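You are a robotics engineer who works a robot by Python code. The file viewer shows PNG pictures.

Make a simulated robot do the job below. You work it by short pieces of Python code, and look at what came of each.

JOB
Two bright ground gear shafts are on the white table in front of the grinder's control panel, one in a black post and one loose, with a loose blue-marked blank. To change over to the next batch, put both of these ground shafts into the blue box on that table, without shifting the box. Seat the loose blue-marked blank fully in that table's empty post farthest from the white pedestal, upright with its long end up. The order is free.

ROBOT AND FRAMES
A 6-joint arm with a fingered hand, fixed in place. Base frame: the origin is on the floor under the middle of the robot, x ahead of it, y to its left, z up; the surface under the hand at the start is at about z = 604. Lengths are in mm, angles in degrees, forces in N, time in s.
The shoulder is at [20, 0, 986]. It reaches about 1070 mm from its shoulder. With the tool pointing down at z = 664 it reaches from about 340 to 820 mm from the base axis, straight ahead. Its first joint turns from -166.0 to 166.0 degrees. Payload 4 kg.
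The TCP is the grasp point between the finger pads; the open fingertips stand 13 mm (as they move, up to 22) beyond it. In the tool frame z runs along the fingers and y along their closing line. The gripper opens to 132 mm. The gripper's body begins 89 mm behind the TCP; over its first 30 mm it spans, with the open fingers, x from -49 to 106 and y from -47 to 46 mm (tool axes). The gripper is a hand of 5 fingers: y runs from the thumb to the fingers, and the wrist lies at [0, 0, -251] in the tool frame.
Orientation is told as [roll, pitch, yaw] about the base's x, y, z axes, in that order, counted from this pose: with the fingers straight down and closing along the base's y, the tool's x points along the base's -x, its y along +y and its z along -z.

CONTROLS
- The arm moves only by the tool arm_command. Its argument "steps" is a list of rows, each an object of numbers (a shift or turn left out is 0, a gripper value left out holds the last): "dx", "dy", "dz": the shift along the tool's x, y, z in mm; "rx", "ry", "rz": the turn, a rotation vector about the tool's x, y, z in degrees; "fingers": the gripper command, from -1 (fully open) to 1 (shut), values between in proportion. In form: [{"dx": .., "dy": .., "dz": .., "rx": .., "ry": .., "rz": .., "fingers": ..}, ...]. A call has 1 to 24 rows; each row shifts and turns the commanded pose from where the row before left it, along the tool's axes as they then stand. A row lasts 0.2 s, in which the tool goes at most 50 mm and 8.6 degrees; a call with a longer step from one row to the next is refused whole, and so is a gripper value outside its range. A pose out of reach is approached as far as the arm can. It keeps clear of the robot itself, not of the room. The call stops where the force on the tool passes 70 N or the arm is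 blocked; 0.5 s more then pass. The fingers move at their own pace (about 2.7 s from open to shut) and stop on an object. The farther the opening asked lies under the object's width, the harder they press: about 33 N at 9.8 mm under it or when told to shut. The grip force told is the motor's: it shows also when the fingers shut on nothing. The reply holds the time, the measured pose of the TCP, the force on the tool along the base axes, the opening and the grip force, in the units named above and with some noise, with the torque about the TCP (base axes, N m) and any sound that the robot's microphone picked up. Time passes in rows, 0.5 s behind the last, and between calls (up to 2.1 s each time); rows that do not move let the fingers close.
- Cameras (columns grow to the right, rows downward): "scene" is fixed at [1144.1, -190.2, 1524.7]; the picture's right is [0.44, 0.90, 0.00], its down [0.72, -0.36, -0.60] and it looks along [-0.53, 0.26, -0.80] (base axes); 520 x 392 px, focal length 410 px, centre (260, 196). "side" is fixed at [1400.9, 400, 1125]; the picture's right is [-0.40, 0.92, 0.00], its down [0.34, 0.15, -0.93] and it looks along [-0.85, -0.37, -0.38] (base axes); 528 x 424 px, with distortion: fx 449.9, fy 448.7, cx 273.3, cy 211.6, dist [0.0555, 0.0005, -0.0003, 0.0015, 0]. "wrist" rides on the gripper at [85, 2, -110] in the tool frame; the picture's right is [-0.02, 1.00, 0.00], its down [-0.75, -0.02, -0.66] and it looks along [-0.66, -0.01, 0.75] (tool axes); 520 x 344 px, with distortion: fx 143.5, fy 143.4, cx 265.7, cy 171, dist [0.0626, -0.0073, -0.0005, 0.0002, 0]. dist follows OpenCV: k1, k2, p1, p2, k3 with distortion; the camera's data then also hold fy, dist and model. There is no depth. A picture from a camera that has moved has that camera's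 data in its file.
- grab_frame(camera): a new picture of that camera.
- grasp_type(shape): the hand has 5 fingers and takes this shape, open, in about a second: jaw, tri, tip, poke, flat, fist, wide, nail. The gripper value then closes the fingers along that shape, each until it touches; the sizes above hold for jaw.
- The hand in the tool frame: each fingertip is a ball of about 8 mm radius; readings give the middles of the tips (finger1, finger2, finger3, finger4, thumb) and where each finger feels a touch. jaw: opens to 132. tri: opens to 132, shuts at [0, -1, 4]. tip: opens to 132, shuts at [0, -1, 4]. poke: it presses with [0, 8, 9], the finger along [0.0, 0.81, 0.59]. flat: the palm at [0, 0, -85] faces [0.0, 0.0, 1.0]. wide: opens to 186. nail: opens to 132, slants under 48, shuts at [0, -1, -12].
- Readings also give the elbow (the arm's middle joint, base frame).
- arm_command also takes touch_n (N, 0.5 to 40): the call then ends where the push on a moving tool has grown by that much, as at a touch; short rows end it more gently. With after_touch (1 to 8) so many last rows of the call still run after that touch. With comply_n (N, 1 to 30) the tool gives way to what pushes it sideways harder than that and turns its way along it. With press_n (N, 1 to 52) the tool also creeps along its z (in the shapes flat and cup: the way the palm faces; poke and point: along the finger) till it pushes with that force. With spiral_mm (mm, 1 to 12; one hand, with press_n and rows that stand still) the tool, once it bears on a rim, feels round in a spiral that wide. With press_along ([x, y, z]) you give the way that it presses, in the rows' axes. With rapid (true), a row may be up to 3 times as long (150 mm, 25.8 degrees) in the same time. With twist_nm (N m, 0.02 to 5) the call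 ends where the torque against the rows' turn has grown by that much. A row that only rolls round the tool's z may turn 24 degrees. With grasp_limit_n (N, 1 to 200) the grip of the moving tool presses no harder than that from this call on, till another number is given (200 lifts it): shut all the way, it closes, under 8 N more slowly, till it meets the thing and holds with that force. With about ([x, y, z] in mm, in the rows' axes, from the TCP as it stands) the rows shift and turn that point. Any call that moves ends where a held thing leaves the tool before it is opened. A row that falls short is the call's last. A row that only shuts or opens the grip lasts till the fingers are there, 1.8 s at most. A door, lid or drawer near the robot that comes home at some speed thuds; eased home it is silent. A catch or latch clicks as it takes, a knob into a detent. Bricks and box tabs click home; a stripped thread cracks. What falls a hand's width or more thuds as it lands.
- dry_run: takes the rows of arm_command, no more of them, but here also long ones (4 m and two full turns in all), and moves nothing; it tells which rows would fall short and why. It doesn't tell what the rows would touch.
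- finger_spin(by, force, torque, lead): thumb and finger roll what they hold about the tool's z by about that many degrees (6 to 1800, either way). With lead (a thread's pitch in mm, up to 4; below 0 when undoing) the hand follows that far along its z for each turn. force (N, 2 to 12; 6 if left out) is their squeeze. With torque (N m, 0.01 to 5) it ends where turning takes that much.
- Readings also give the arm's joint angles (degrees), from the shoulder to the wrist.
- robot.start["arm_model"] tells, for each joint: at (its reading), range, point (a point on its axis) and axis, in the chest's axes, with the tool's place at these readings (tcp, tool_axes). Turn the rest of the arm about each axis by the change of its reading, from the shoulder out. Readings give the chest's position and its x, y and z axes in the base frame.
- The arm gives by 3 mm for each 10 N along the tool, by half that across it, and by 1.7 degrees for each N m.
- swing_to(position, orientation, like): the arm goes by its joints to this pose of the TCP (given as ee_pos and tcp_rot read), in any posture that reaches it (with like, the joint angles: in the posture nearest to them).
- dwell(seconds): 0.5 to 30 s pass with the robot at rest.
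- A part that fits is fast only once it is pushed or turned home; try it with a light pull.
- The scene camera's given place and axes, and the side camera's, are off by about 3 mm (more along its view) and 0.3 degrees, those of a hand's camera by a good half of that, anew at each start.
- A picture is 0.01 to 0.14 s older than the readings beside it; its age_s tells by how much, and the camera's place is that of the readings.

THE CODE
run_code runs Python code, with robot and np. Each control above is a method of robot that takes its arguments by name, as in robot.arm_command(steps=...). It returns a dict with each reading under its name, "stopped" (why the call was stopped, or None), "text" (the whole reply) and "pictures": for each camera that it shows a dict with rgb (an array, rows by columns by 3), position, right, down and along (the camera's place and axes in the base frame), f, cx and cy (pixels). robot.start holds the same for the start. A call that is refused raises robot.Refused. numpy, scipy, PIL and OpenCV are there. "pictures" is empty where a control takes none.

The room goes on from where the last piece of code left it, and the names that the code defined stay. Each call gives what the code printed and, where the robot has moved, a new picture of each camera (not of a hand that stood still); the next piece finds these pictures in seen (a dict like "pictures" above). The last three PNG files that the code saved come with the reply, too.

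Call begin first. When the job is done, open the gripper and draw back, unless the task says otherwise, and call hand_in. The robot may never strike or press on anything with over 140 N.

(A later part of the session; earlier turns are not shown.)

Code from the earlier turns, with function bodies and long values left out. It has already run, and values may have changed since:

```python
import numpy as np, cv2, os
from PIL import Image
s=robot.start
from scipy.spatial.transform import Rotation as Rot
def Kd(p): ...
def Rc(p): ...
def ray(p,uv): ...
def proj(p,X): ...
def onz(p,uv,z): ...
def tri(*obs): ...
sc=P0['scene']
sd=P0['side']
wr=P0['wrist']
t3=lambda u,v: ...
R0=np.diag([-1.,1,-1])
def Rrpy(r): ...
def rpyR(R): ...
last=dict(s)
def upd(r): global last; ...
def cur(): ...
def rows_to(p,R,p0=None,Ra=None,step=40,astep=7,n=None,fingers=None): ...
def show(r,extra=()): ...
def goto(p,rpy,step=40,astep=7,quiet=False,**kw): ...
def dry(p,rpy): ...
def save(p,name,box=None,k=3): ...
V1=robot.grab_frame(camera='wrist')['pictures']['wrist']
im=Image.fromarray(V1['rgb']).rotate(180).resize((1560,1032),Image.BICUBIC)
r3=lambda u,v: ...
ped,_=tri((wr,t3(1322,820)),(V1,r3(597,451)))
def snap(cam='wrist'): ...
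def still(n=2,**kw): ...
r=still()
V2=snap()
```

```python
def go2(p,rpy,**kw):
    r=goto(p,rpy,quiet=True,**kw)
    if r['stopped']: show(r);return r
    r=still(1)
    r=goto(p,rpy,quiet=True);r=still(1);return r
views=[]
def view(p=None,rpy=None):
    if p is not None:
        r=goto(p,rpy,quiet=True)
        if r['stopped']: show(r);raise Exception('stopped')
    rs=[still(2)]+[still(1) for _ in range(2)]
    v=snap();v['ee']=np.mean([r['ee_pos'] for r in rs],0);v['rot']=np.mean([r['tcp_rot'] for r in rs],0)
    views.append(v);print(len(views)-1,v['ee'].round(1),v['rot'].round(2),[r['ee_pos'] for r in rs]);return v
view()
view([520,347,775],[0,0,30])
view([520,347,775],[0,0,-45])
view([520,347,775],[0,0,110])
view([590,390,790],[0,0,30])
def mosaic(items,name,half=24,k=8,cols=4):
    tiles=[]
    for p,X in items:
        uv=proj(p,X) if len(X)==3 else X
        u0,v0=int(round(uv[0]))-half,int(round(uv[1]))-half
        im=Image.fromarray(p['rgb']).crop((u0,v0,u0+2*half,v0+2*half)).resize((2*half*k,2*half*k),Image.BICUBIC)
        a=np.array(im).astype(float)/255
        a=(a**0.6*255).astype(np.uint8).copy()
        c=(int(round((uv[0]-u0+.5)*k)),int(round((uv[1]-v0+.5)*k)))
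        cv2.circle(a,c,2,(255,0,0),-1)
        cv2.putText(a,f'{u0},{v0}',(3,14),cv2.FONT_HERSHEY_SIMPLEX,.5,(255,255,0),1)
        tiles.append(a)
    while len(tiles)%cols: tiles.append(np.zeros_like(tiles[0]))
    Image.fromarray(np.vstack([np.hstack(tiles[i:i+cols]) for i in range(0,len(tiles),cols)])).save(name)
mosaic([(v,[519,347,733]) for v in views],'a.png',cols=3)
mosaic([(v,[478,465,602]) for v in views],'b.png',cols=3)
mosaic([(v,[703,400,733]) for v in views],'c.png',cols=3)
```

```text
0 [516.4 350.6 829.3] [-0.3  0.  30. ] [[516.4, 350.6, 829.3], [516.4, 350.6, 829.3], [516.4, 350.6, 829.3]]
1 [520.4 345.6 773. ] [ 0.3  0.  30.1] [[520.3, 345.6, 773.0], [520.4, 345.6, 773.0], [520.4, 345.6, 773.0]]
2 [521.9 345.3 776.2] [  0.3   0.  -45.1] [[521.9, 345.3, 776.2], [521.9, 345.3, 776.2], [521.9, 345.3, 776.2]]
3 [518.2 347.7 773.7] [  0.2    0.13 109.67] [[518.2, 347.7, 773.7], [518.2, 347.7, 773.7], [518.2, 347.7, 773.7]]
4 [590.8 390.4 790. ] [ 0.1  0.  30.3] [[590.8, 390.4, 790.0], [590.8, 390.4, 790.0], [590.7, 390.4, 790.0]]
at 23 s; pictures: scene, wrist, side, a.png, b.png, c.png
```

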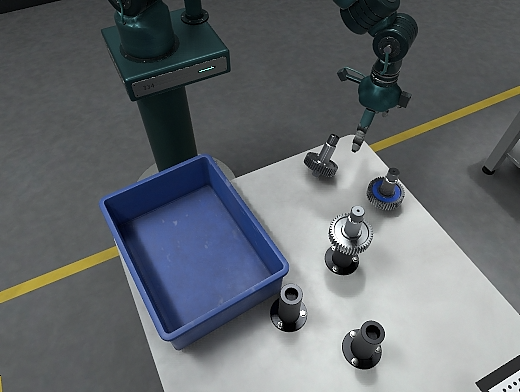

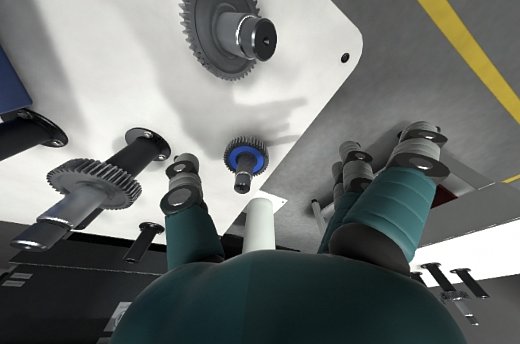

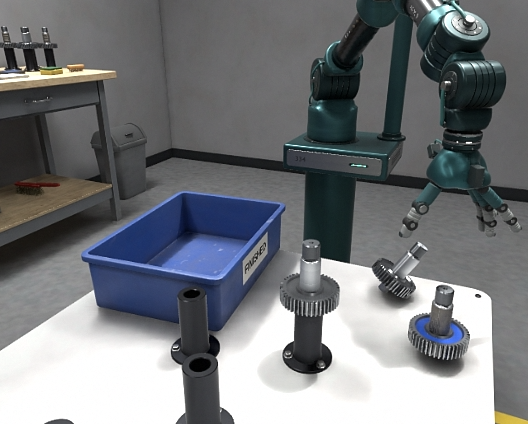

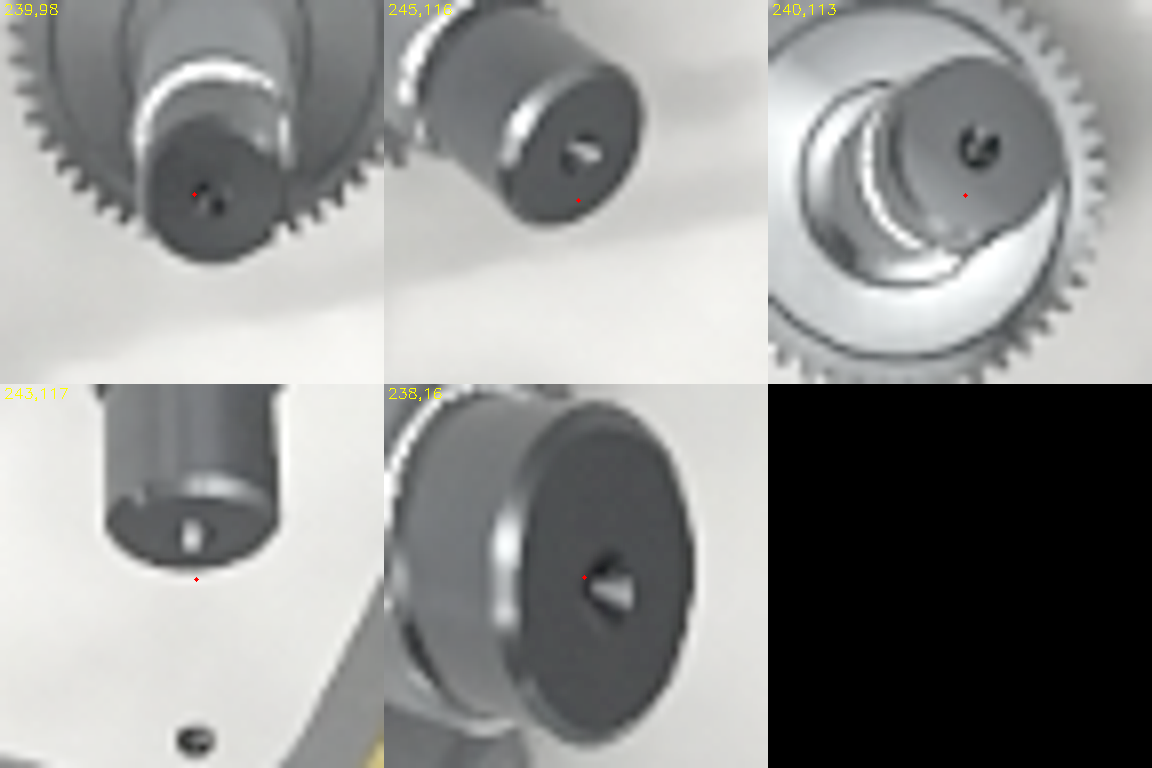

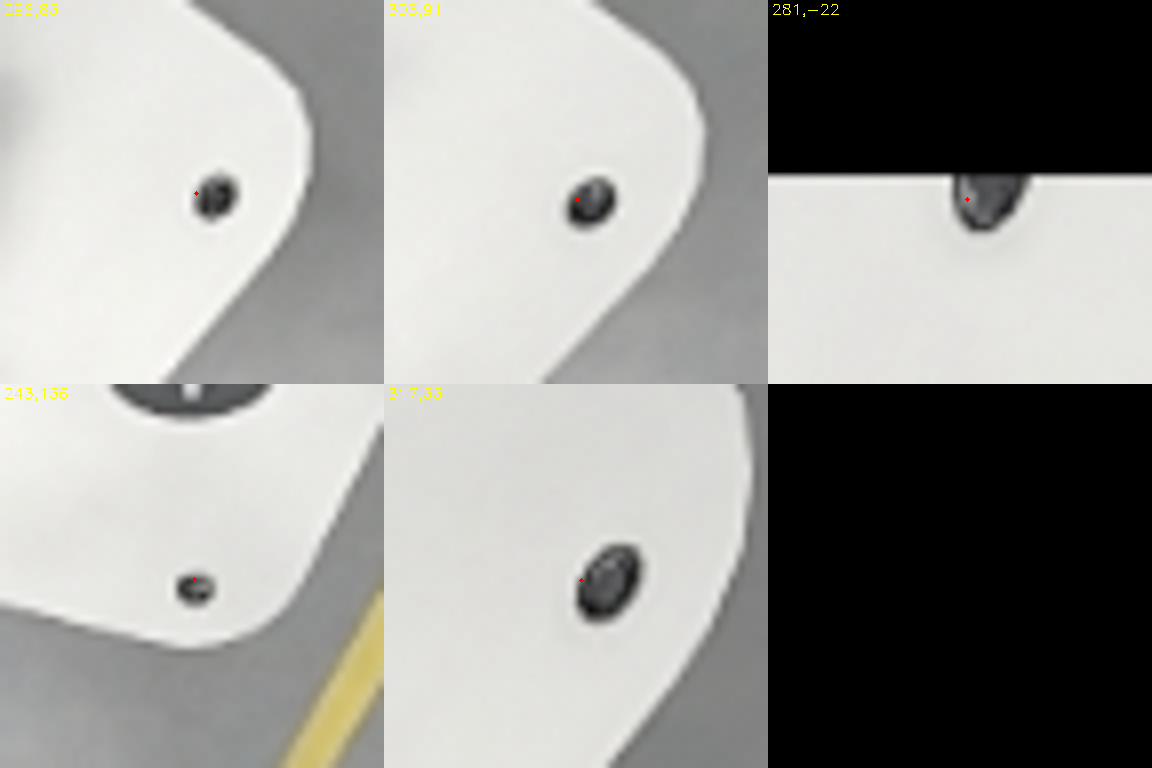

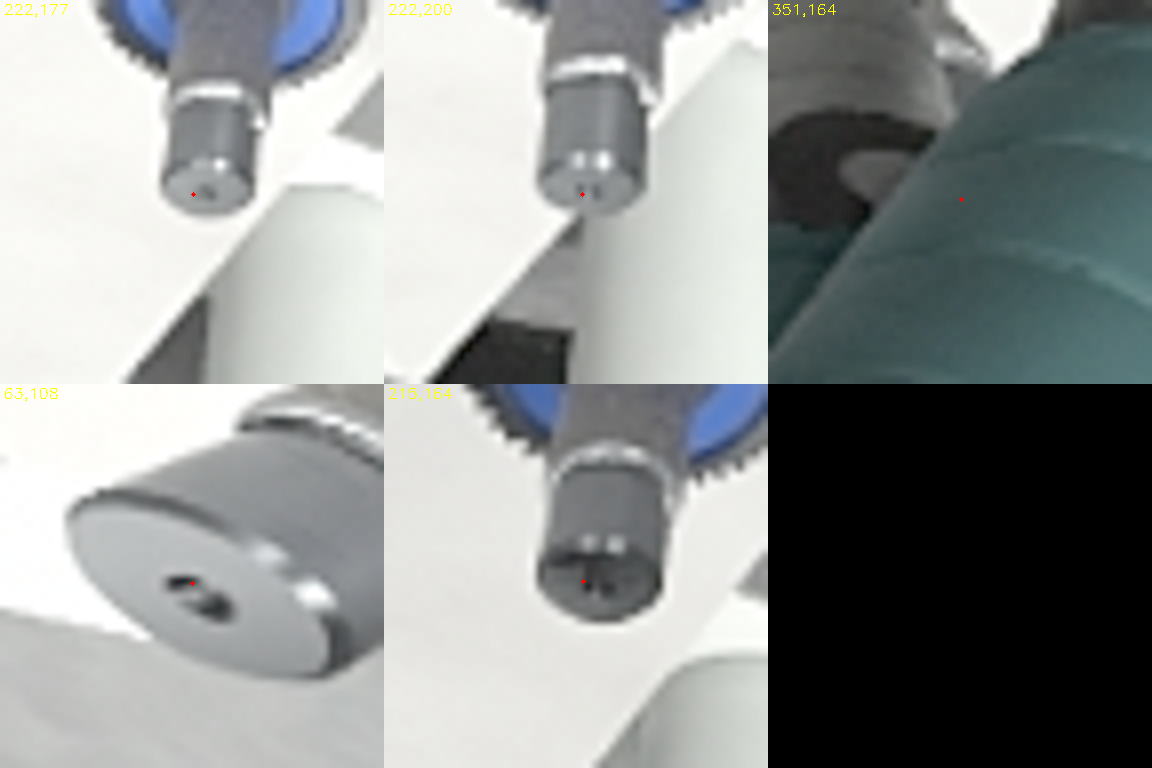

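```python
print(last['text'])
Image.fromarray(np.vstack([np.hstack([views[0]['rgb'],views[1]['rgb']]),np.hstack([views[2]['rgb'],views[3]['rgb']])])).resize((1560,1032),Image.BICUBIC).save('a.png')
S1=snap('side');C1=snap('scene')
def pair(ps,box,name,k):
    Image.fromarray(np.hstack([np.array(Image.fromarray(p['rgb']).crop(box).resize(((box[2]-box[0])*k,(box[3]-box[1])*k),Image.BICUBIC)) for p in ps])).save(name)
pair([sd,S1],(360,200,500,380),'b.png',6)
pair([sc,C1],(290,110,420,230),'c.png',6)
```

```text
time: 23.1
ee_pos: [590.7, 390.4, 790.0]
tcp_rot: [0.1, 0.0, 30.3]
wrist_force: [0.3, 0.3, -0.5]
mean force: [-0.51, 0.09, 0.01]
moment: [-0.01, -0.01, 0.0]
width: 132.0
grasp_force: 0.0
shape: tri
fingertips: [[35.1, 103.5, -11.6], [11.5, 73.2, 5.1], [-12.6, 74.7, 5.6], [-35.5, 102.3, -12.0], [-0.3, -75.7, 2.7]]
joint angles: [-34.2, 52.4, 0.0, 75.6, -0.3, 51.8, -85.8]
elbow: [338.4, 218.5, 1232.0]
joints allow a turn about the tool's z of: [250.0, -80.0]
chest position: [-0.9, 0.0, 986.0]
chest axes: [[1.0, 0.0, 0.0], [0.0, 1.0, 0.0], [0.0, 0.0, 1.0]]
at 23 s; pictures: a.png, b.png, c.png
```

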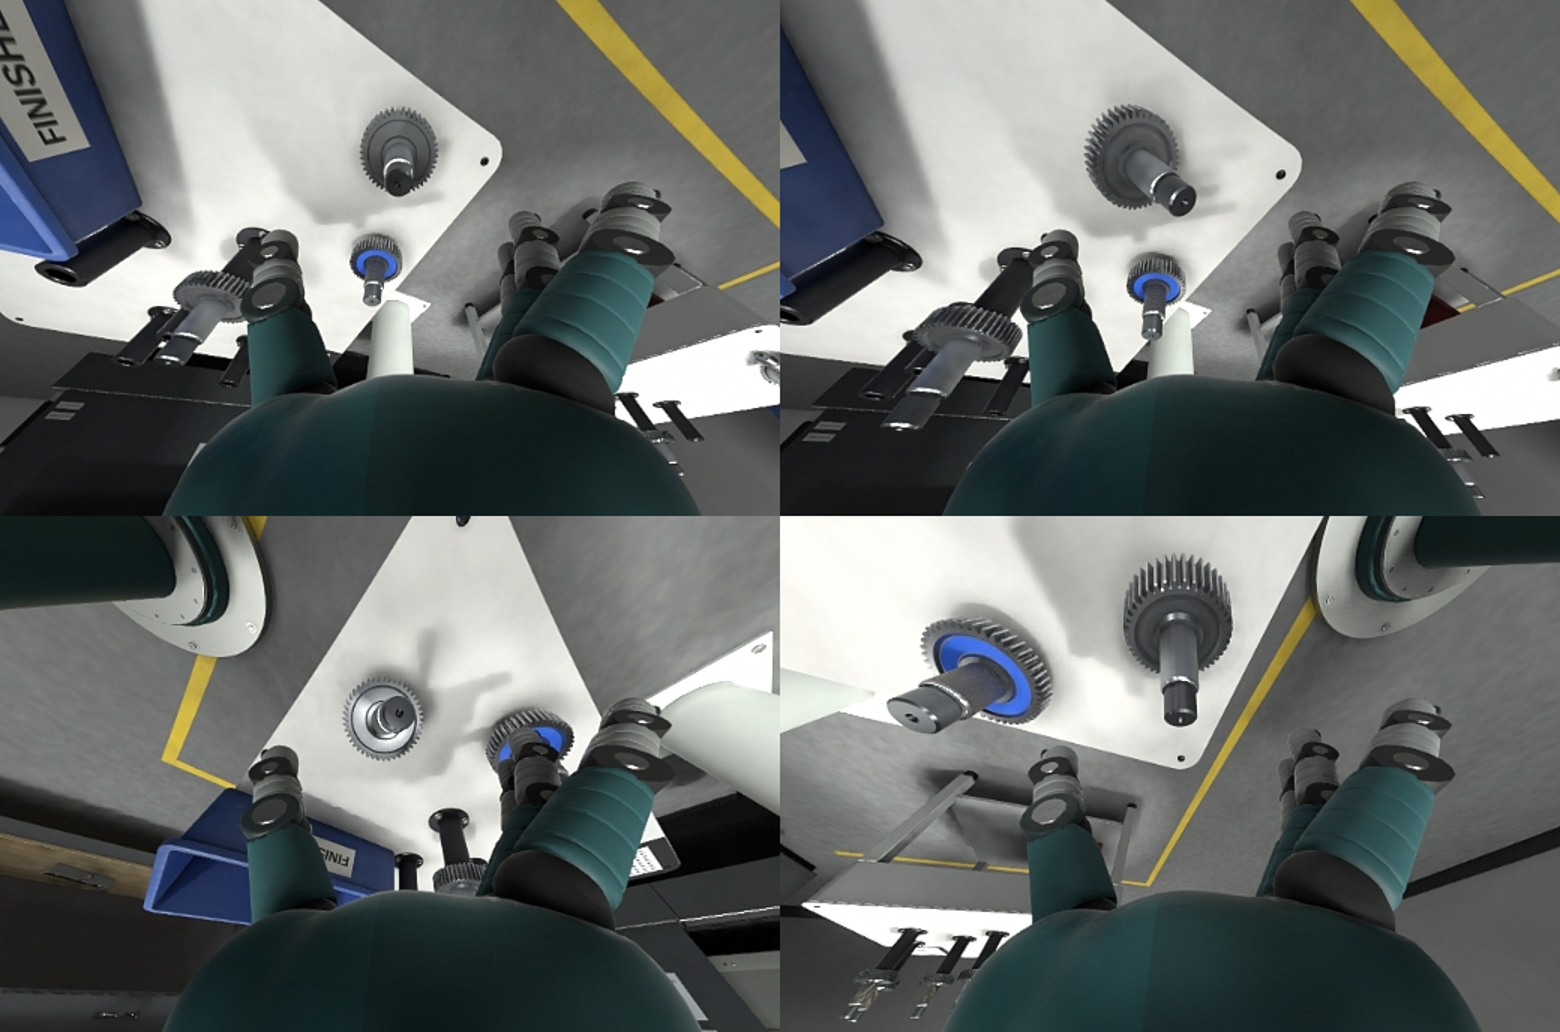

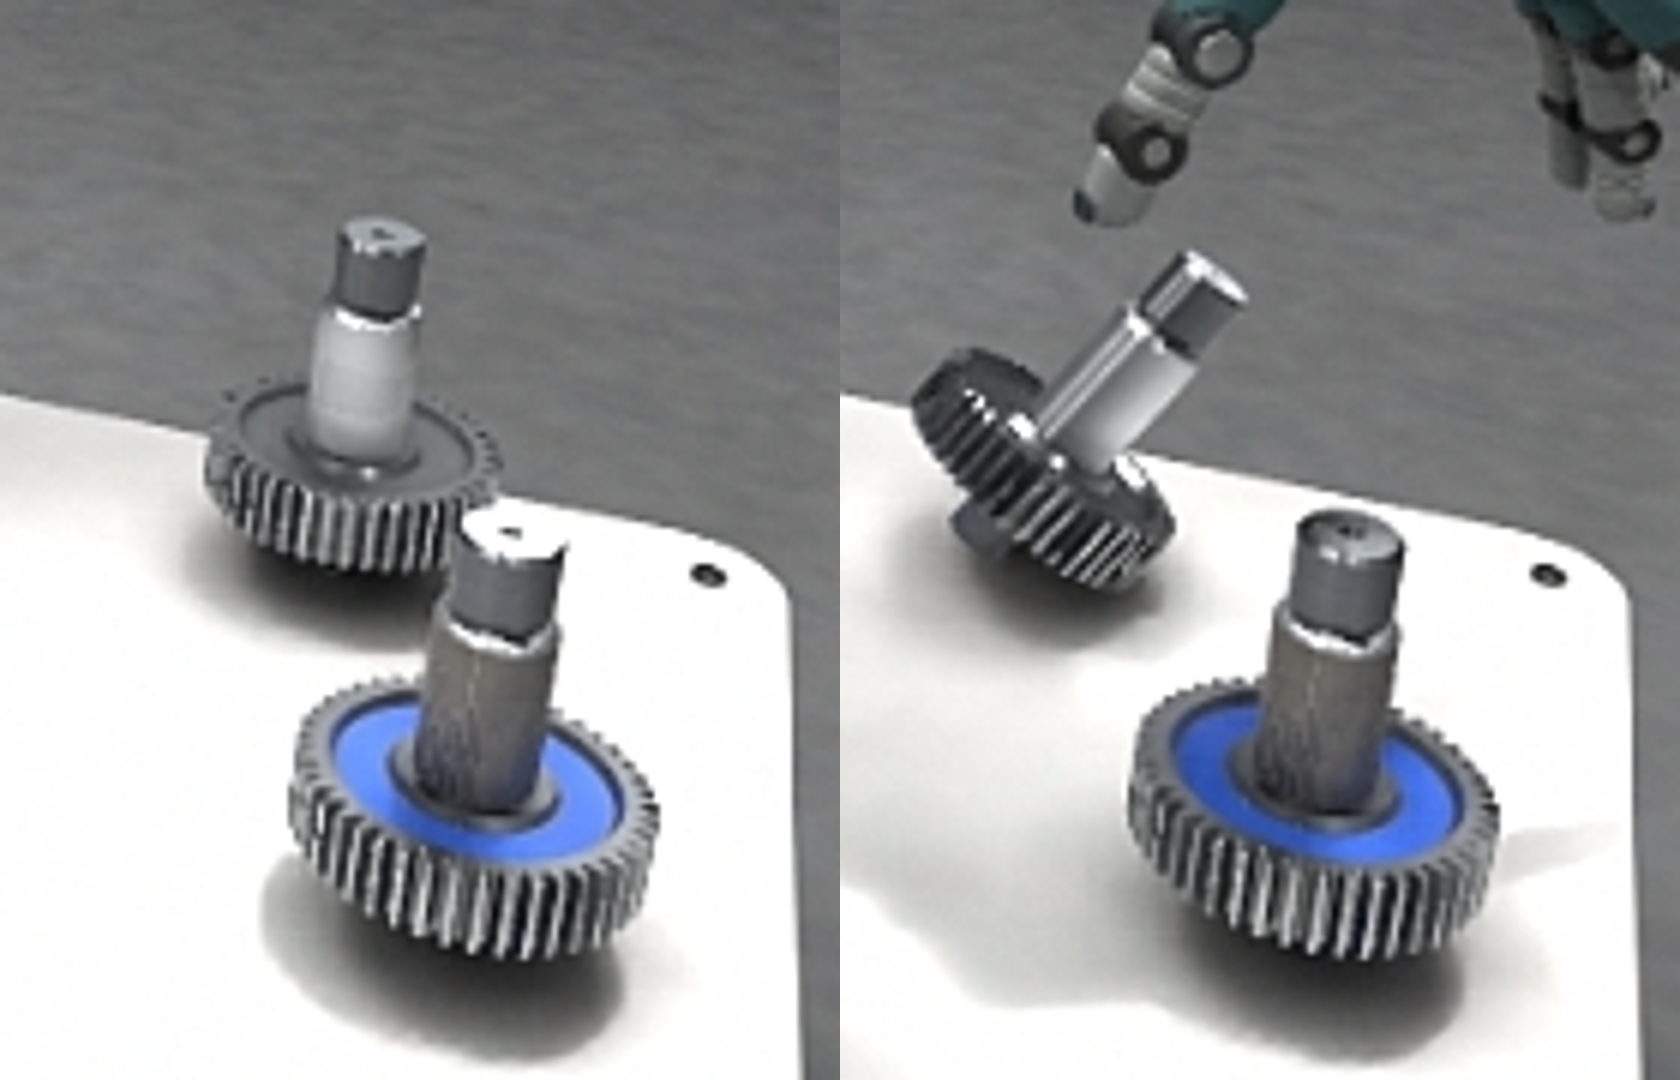

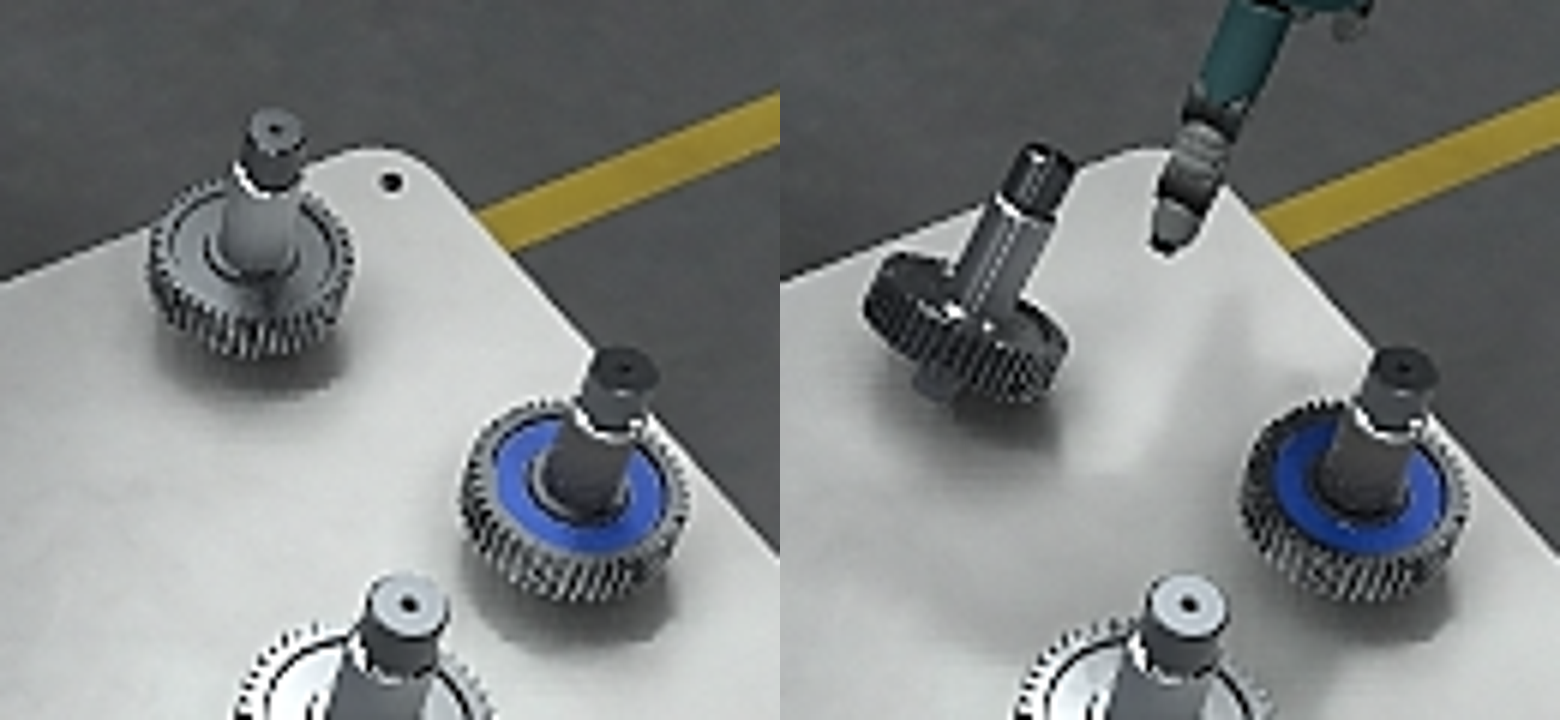

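```python
from scipy.optimize import least_squares
def mpix(p,X,xy,half=24,k=8):
    uv=proj(p,X) if len(X)==3 else X
    return (int(round(uv[0]))-half+xy[0]/k-.5,int(round(uv[1]))-half+xy[1]/k-.5)
obs=[]
for name,X,d in [('A0',[519,347,733],{0:(212,197)}),('A',[519,347,733],{1:(196,154),2:(211,148),3:(192,151),4:(224,203)}),
                 ('H',[478,465,602],{0:(215,196),1:(207,202),3:(195,205),4:(224,199)}),
                 ('B',[703,400,733],{0:(208,191),1:(206,191),3:(199,214),4:(215,200)})]:
    for i,xy in d.items(): obs.append((name,views[i],mpix(views[i],X,xy),'wrist'))
def zp(box,k,xy): return (box[0]+xy[0]/k-.5,box[1]+xy[1]/k-.5)
obs+=[('A0',sd,zp((380,225),8,(349,109)),'side'),('B',sd,zp((380,225),8,(522,509)),'side'),('H',sd,zp((380,225),8,(784,567)),'side'),
      ('C',sd,zp((165,230),7,(1024,88)),'side'),('P1',sd,zp((165,230),7,(188,447)),'side'),('P2',sd,zp((165,230),7,(245,944)),'side'),
      ('A0',sc,zp((260,115),6,(455,99)),'scene'),('B',sc,zp((260,115),6,(805,339)),'scene'),('H',sc,zp((260,115),6,(571,152)),'scene'),
      ('C',sc,zp((260,115),6,(588,574)),'scene'),('P1',sc,zp((260,115),6,(190,1074)),'scene'),('P2',sc,zp((260,115),6,(678,1299)),'scene')]
pts={'A0':[519,347,733],'A':[519,347,725],'H':[478,465,602],'B':[703,400,733],'C':[803,203,820],'P1':[865,19,717],'P2':[1006,124,717]}
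cal={c:np.zeros(6) for c in ('wrist','side','scene')}
def corr(p,c,x=None):
    x=cal[c] if x is None else x
    q=dict(p);R=Rc(p)
    q['position']=np.array(p['position'])+R.T@x[:3]
    Rn=Rot.from_rotvec(np.radians(x[3:])).as_matrix()@R
    q['right'],q['down'],q['along']=Rn;return q
def bundle(verbose=True):
    names=list(pts);cs=list(cal)
    def f(x):
        res=[]
        for n,p,uv,c in obs:
            j=names.index(n);i=cs.index(c)
            res+=list((proj(corr(p,c,x[6*i:6*i+6]),x[18+3*j:21+3*j])-uv)/0.3)
        for i,c in enumerate(cs):
            k=.55 if c=='wrist' else 1
            res+=list(x[6*i:6*i+6]/(k*np.array([3,3,5,.3,.3,.3])))
        return np.array(res)
    x0=np.concatenate([cal[c] for c in cs]+[pts[n] for n in names]).astype(float)
    o=least_squares(f,x0,loss='soft_l1');sd_=np.sqrt(np.diag(np.linalg.pinv(o.jac.T@o.jac)))
    for i,c in enumerate(cs): cal[c]=o.x[6*i:6*i+6];print(c,cal[c].round(2),sd_[6*i:6*i+6].round(2))
    for j,n in enumerate(names): pts[n]=o.x[18+3*j:21+3*j];print(n,pts[n].round(1),sd_[18+3*j:21+3*j].round(1))
    if verbose: print([(ob[0],ob[3][:2],tuple((o.fun[2*i:2*i+2]*.3).round(1).tolist())) for i,ob in enumerate(obs)])
bundle()
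```

```text
wrist [-0.97 -0.35 -0.27  0.26 -0.13  0.13] [0.63 1.32 1.59 0.17 0.17 0.14]
side [ 0.14  0.06 -3.99  0.03 -0.3   0.2 ] [2.22 2.39 3.6  0.19 0.16 0.22]
scene [ 1.25 -0.05  0.63  0.25  0.01 -0.15] [2.82 2.54 4.02 0.14 0.15 0.24]
A0 [519.2 349.9 732.1] [0.6 0.5 2.3]
A [519.7 348.1 718.6] [0.3 0.3 2.1]
H [477.  468.9 603.8] [0.7 0.8 2.6]
B [704.2 403.8 732.5] [0.8 0.6 2.1]
C [804.7 205.3 820.8] [1.5 1.  2.1]
P1 [866.8  20.5 716.5] [2.  1.7 2.8]
P2 [1007.   125.2  716.7] [2.  1.6 2.6]
[('A0', 'wr', (-0.1, -0.0)), ('A', 'wr', (0.5, 0.4)), ('A', 'wr', (-0.1, -0.3)), ('A', 'wr', (0.1, -0.1)), ('A', 'wr', (-1.1, -0.0)), ('H', 'wr', (-0.2, -0.1)), ('H', 'wr', (0.8, 0.1)), ('H', 'wr', (-0.1, -0.0)), ('H', 'wr', (-0.1, -0.0)), ('B', 'wr', (-0.5, 0.4)), ('B', 'wr', (0.6, 0.2)), ('B', 'wr', (0.1, -0.1)), ('B', 'wr', (0.0, -0.0)), ('A0', 'si', (0.1, -0.0)), ('B', 'si', (-0.1, -0.0)), ('H', 'si', (0.0, -0.0)), ('C', 'si', (-0.0, 0.0)), ('P1', 'si', (-0.1, 0.1)), ('P2', 'si', (0.1, -0.0)), ('A0', 'sc', (0.0, 0.0)), ('B', 'sc', (0.1, 0.0)), ('H', 'sc', (-0.2, 0.1)), ('C', 'sc', (0.0, -0.0)), ('P1', 'sc', (0.0, -0.2)), ('P2', 'sc', (-0.0, 0.1))]
at 23 s; pictures: none, as the robot has not moved
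```

```python
model=[(0,14),(-27,16.5),(-80,48),(-103,48),(-130,12.5)]
def circ(c,ax,r,n=48):
    ax=np.array(ax,float);ax/=np.linalg.norm(ax)
    a=np.cross(ax,[1,0,0.]);a/=np.linalg.norm(a);b=np.cross(ax,a)
    t=np.linspace(0,2*np.pi,n,endpoint=False)
    return np.array(c)+r*(np.outer(np.cos(t),a)+np.outer(np.sin(t),b))
def overlay(p,cam,top,ax,half=40,size=520,mod=None,gam=.7,mid=-65):
    q=corr(p,cam);ax=np.array(ax,float);ax/=np.linalg.norm(ax);top=np.array(top,float)
    uv=proj(q,top+mid*ax);u0,v0=int(uv[0])-half,int(uv[1])-half;k=size/(2*half)
    a=np.array(Image.fromarray(p['rgb']).crop((u0,v0,u0+2*half,v0+2*half)).resize((size,size),Image.BICUBIC))
    a=((a/255.)**gam*255).astype(np.uint8).copy()
    for (h,r),col in zip(mod or model,[(255,0,0),(0,255,0),(255,0,255),(255,160,0),(0,255,255),(255,255,0),(255,0,0)]):
        for w in proj(q,circ(top+h*ax,ax,r)):
            cv2.circle(a,(int(round((w[0]-u0+.5)*k)),int(round((w[1]-v0+.5)*k))),1,col,-1)
    return a
def grid(ts,name,cols=3):
    ts=list(ts)
    while len(ts)%cols: ts.append(np.zeros_like(ts[0]))
    Image.fromarray(np.vstack([np.hstack(ts[i:i+cols]) for i in range(0,len(ts),cols)])).save(name)
Z=np.array([0,0,1.])
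grid([overlay(sd,'side',pts['C'],Z,48),overlay(sd,'side',pts['B'],Z,48),overlay(sc,'scene',pts['C'],Z,36),overlay(views[3],'wrist',pts['B'],Z,70),overlay(views[0],'wrist',pts['A0'],Z,36),overlay(views[4],'wrist',pts['C'],Z,80)],'a.png')
def axis(t,az): t,az=np.radians([t,az]);return np.array([np.sin(t)*np.cos(az),np.sin(t)*np.sin(az),np.cos(t)])
ax=axis(37,110)
grid([overlay(S1,'side',pts['A'],ax,40),overlay(C1,'scene',pts['A'],ax,32)]+[overlay(views[i],'wrist',pts['A'],ax,h) for i,h in [(1,48),(2,40),(3,64),(4,64)]],'b.png')
```

```text
at 23 s; pictures: a.png, b.png
```

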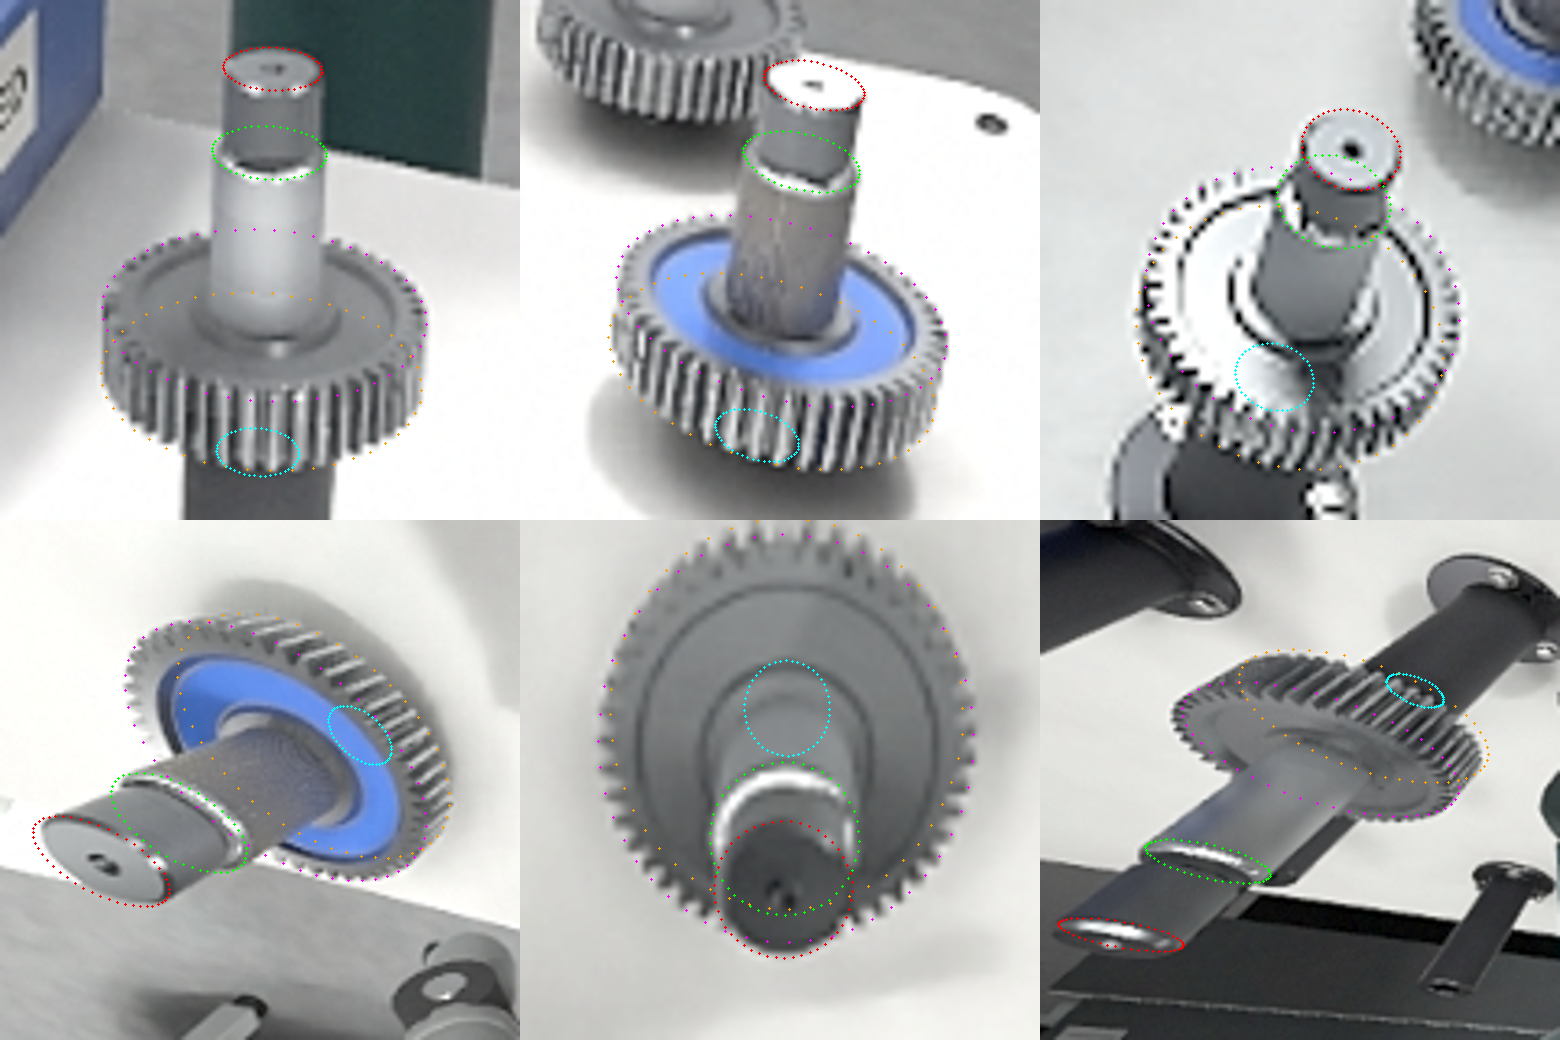

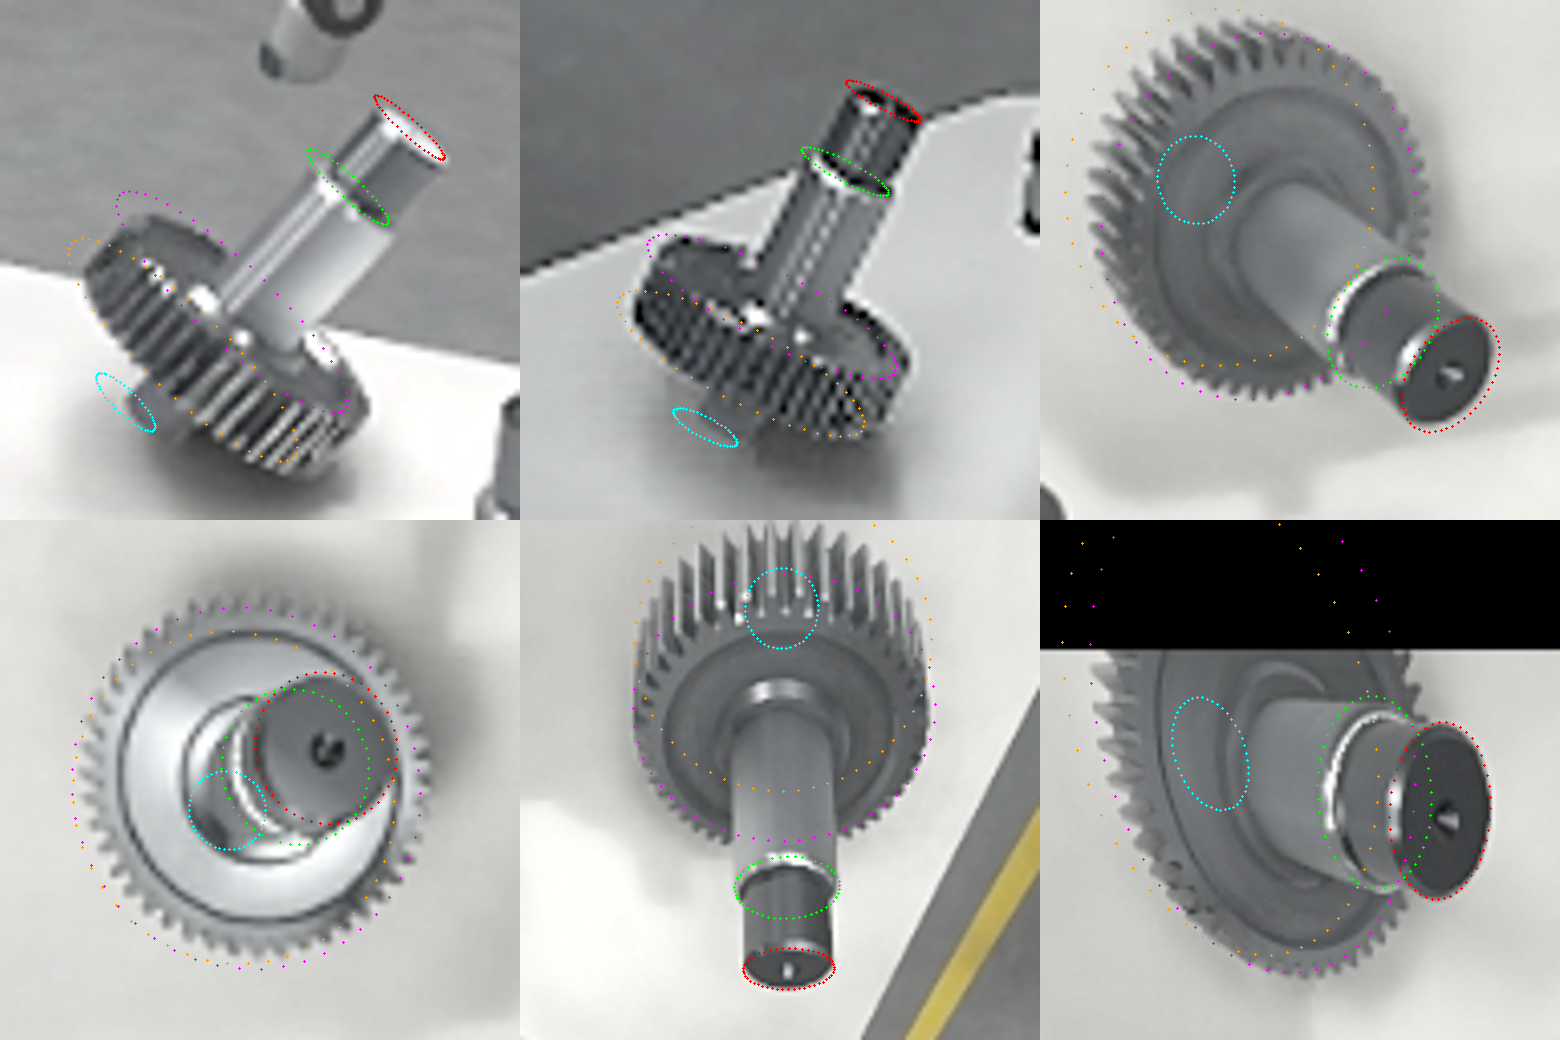

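```python
ax=axis(32,110);topA=pts['A']+[0,0,-1]
grid([overlay(S1,'side',topA,ax,40),overlay(C1,'scene',topA,ax,32)]+[overlay(views[i],'wrist',topA,ax,h) for i,h in [(1,48),(2,40),(3,64),(4,64)]],'b.png')
def Rz_(z,yh):
    z=np.array(z,float);z/=np.linalg.norm(z);y=np.array(yh,float);y-=z*(y@z);y/=np.linalg.norm(y)
    return np.column_stack([np.cross(y,z),y,z])
for yaw in (20,110,-70,65):
    R=Rz_(-ax,[-np.sin(np.radians(yaw)),np.cos(np.radians(yaw)),0])
    print(yaw,rpyR(R).round(1),dry(topA-55*ax,R))
```

```text
20 [-32.   0.  20.] every row is in reach
fingertips at the last pose, as now bent (base frame): [[465.0, 397.0, 627.0], [498.0, 373.0, 628.0], [520.0, 382.0, 628.0], [531.0, 421.0, 627.0], [552.0, 259.0, 709.0]]
110 [  0.  32. 110.] would fall short: row 6 (row 6: joint 6 at its end (1 is at the shoulder); short by 5.0 mm and 3.0 degrees; no clear posture reaches the last pose from here; it does with the tool turned by [4.0, -12.0, 8.0] degrees about the base axes)
fingertips at the last pose, as now bent (base frame): [[441.0, 264.0, 701.0], [464.0, 284.0, 674.0], [457.0, 303.0, 661.0], [420.0, 320.0, 663.0], [601.0, 345.0, 669.0]]
-70 [ -0. -32. -70.] every row is in reach
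fingertips at the last pose, as now bent (base frame): [[614.0, 390.0, 663.0], [597.0, 353.0, 661.0], [604.0, 334.0, 674.0], [634.0, 334.0, 700.0], [459.0, 294.0, 669.0]]
65 [-22.   23.8  65. ] every row is in reach
fingertips at the last pose, as now bent (base frame): [[421.0, 325.0, 661.0], [459.0, 328.0, 647.0], [468.0, 348.0, 637.0], [448.0, 382.0, 632.0], [599.0, 300.0, 695.0]]
at 23 s; pictures: scene, wrist, side, b.png
```

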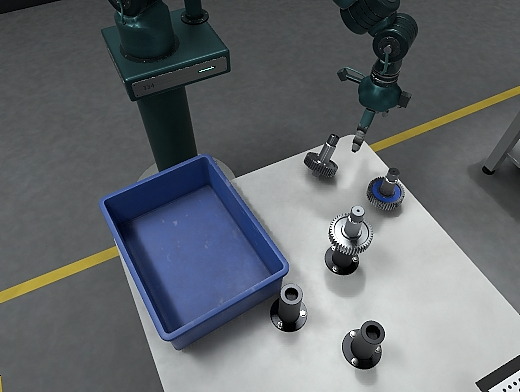

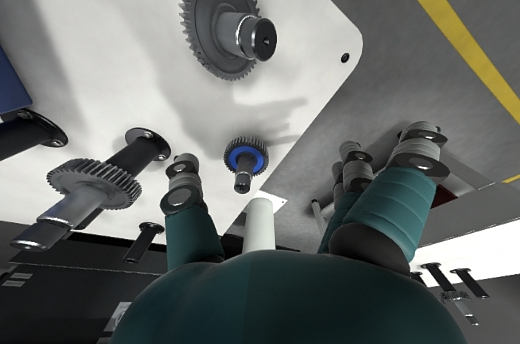

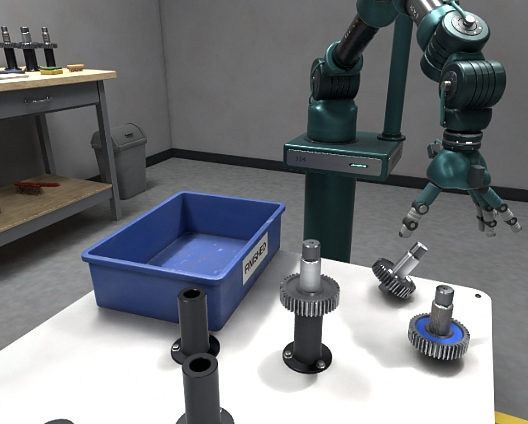

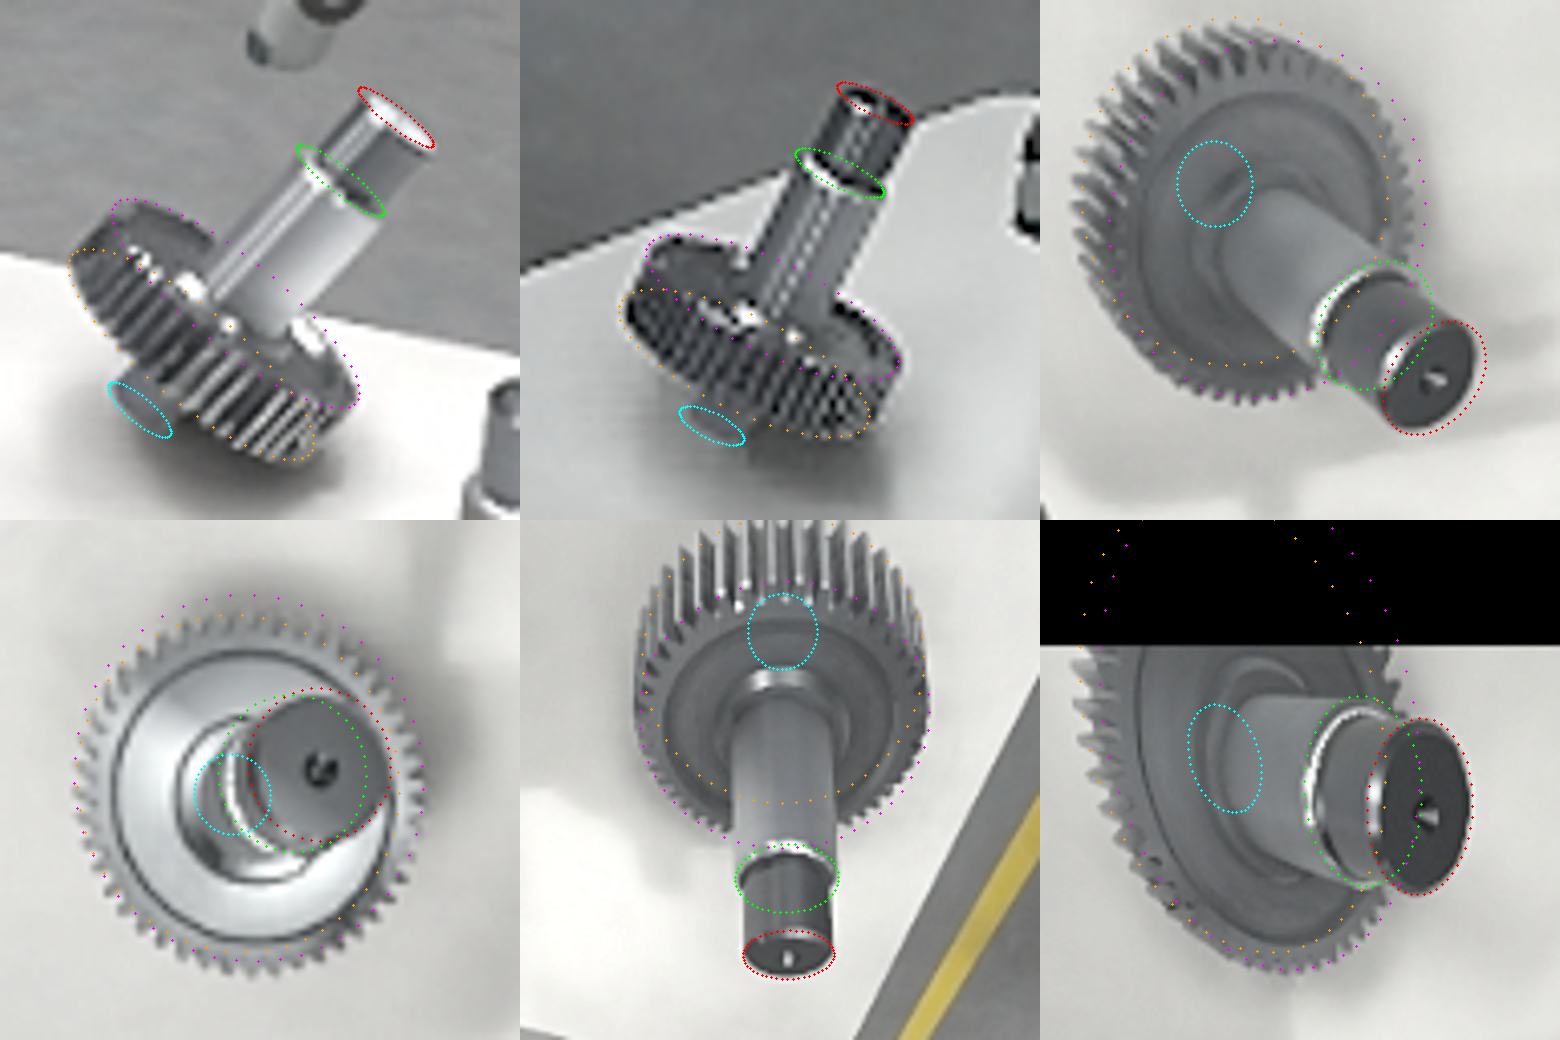

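```python
ax=axis(33.5,110);topA=pts['A']+[0,0,-0.5]
RA=Rz_(-ax,[-np.sin(np.radians(20)),np.cos(np.radians(20)),0])
goto([560,390,830],[0,0,25])
goto(topA+100*ax,RA)
r=upd(robot.arm_command(steps=[{'fingers':-0.3}]))
r=go2(topA+30*ax,RA,step=20);print(r['text'])
v=snap();grid([overlay(v,'wrist',topA,ax,64),overlay(snap('side'),'side',topA,ax,64),overlay(snap('scene'),'scene',topA,ax,64)],'a.png')
```

```text
{'time': 24.0, 'ee_pos': [560.0, 390.8, 830.7], 'tcp_rot': [0.0, 0.1, 24.8], 'wrist_force': [-0.1, -0.3, -0.7], 'moment': [0.02, 0.0, -0.02], 'width': 132.0, 'grasp_force': 0.0, 'stopped': None}
{'time': 25.4, 'ee_pos': [500.3, 397.8, 799.5], 'tcp_rot': [-33.3, 0.0, 19.9], 'wrist_force': [-0.1, 0.6, 0.2], 'moment': [-0.01, 0.0, 0.02], 'width': 132.0, 'grasp_force': 0.0, 'stopped': None}
time: 29.6
ee_pos: [514.8, 363.7, 742.3]
tcp_rot: [-33.5, -0.1, 20.0]
wrist_force: [0.3, 0.1, -0.1]
mean force: [-0.03, -0.09, -0.18]
moment: [-0.01, 0.03, -0.01]
width: 85.4
grasp_force: 0.1
shape: tri
fingertips: [[35.5, 101.5, -11.8], [12.4, 51.1, 5.5], [-12.3, 50.6, 5.0], [-35.3, 101.6, -11.9], [-0.4, -52.4, 3.6]]
joint angles: [-53.2, 60.5, 0.0, 78.3, 47.2, 51.0, -91.7]
elbow: [269.1, 331.7, 1175.5]
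joints allow a turn about the tool's z of: [260.0, -80.0]
chest position: [-0.9, 0.0, 986.0]
chest axes: [[1.0, 0.0, 0.0], [0.0, 1.0, 0.0], [0.0, 0.0, 1.0]]
at 30 s; pictures: scene, wrist, side, a.png
```

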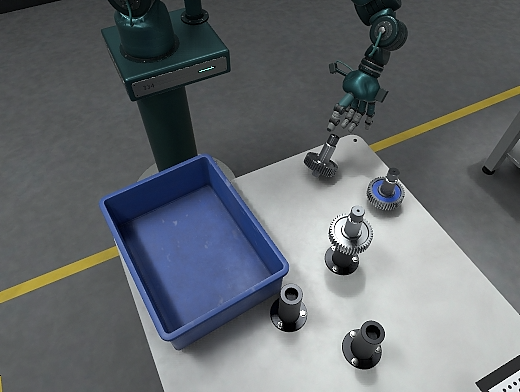

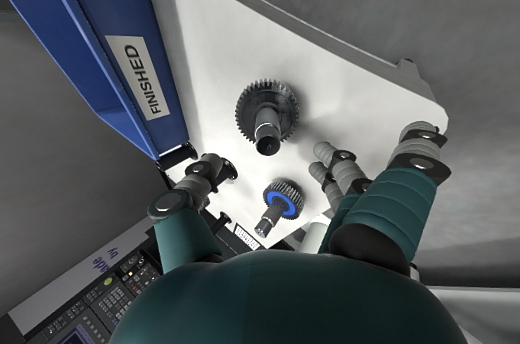

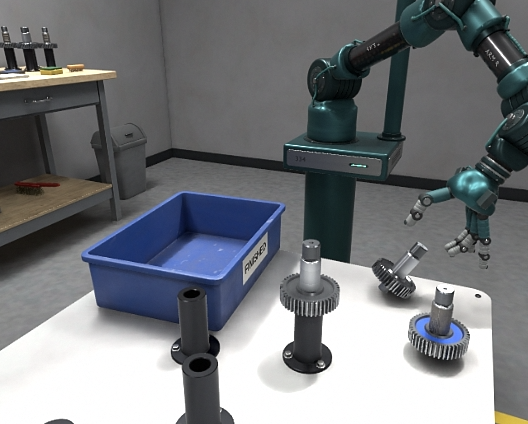

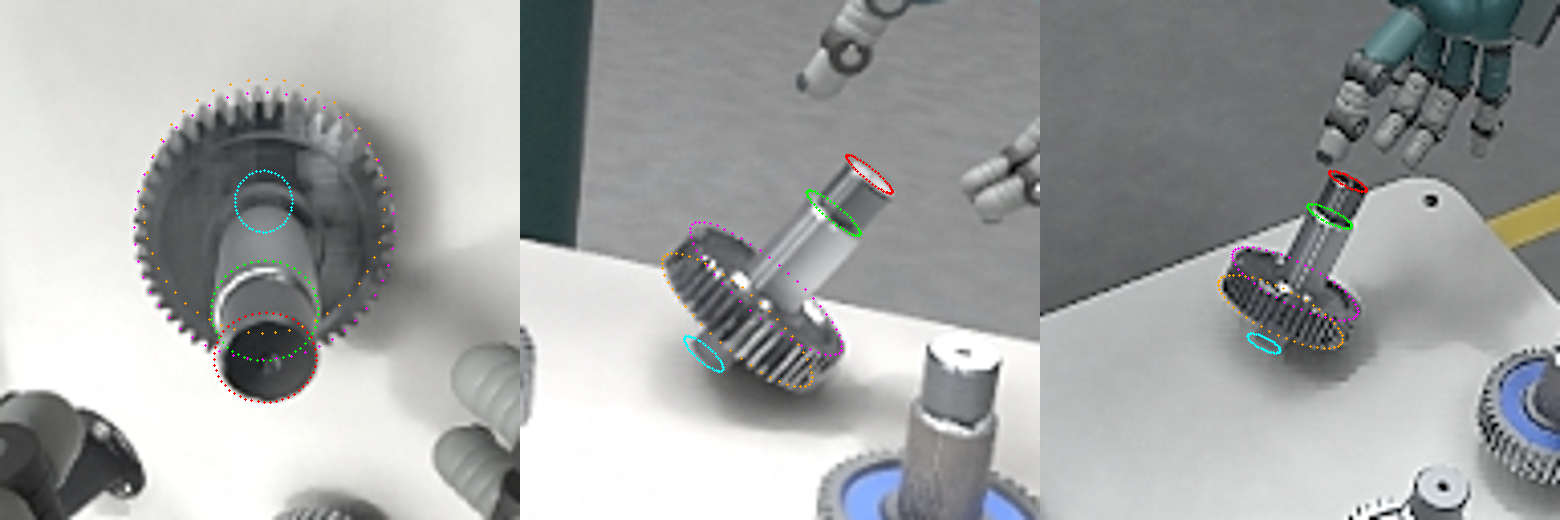

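```python
gA=topA-49*ax+np.array([0.7,0.7,0])
r=goto(gA,RA,step=10,touch_n=6)
r=still(1);show(r)
v=snap();t0=[overlay(v,'wrist',topA,ax,90),overlay(snap('side'),'side',topA,ax,64),overlay(snap('scene'),'scene',topA,ax,64)]
grid(t0,'a.png')
```

```text
{'time': 33.1, 'ee_pos': [527.4, 325.1, 678.0], 'tcp_rot': [-33.5, -0.1, 20.0], 'wrist_force': [0.1, -0.4, 0.4], 'moment': [0.0, 0.0, 0.0], 'width': 85.4, 'grasp_force': 0.1, 'stopped': None}
{'time': 33.4, 'ee_pos': [527.3, 325.1, 678.1], 'tcp_rot': [-33.5, -0.1, 20.0], 'wrist_force': [0.0, 0.8, -0.1], 'moment': [0.0, -0.02, -0.02], 'width': 85.4, 'grasp_force': 0.0, 'stopped': None}
at 33 s; pictures: scene, wrist, side, a.png
```

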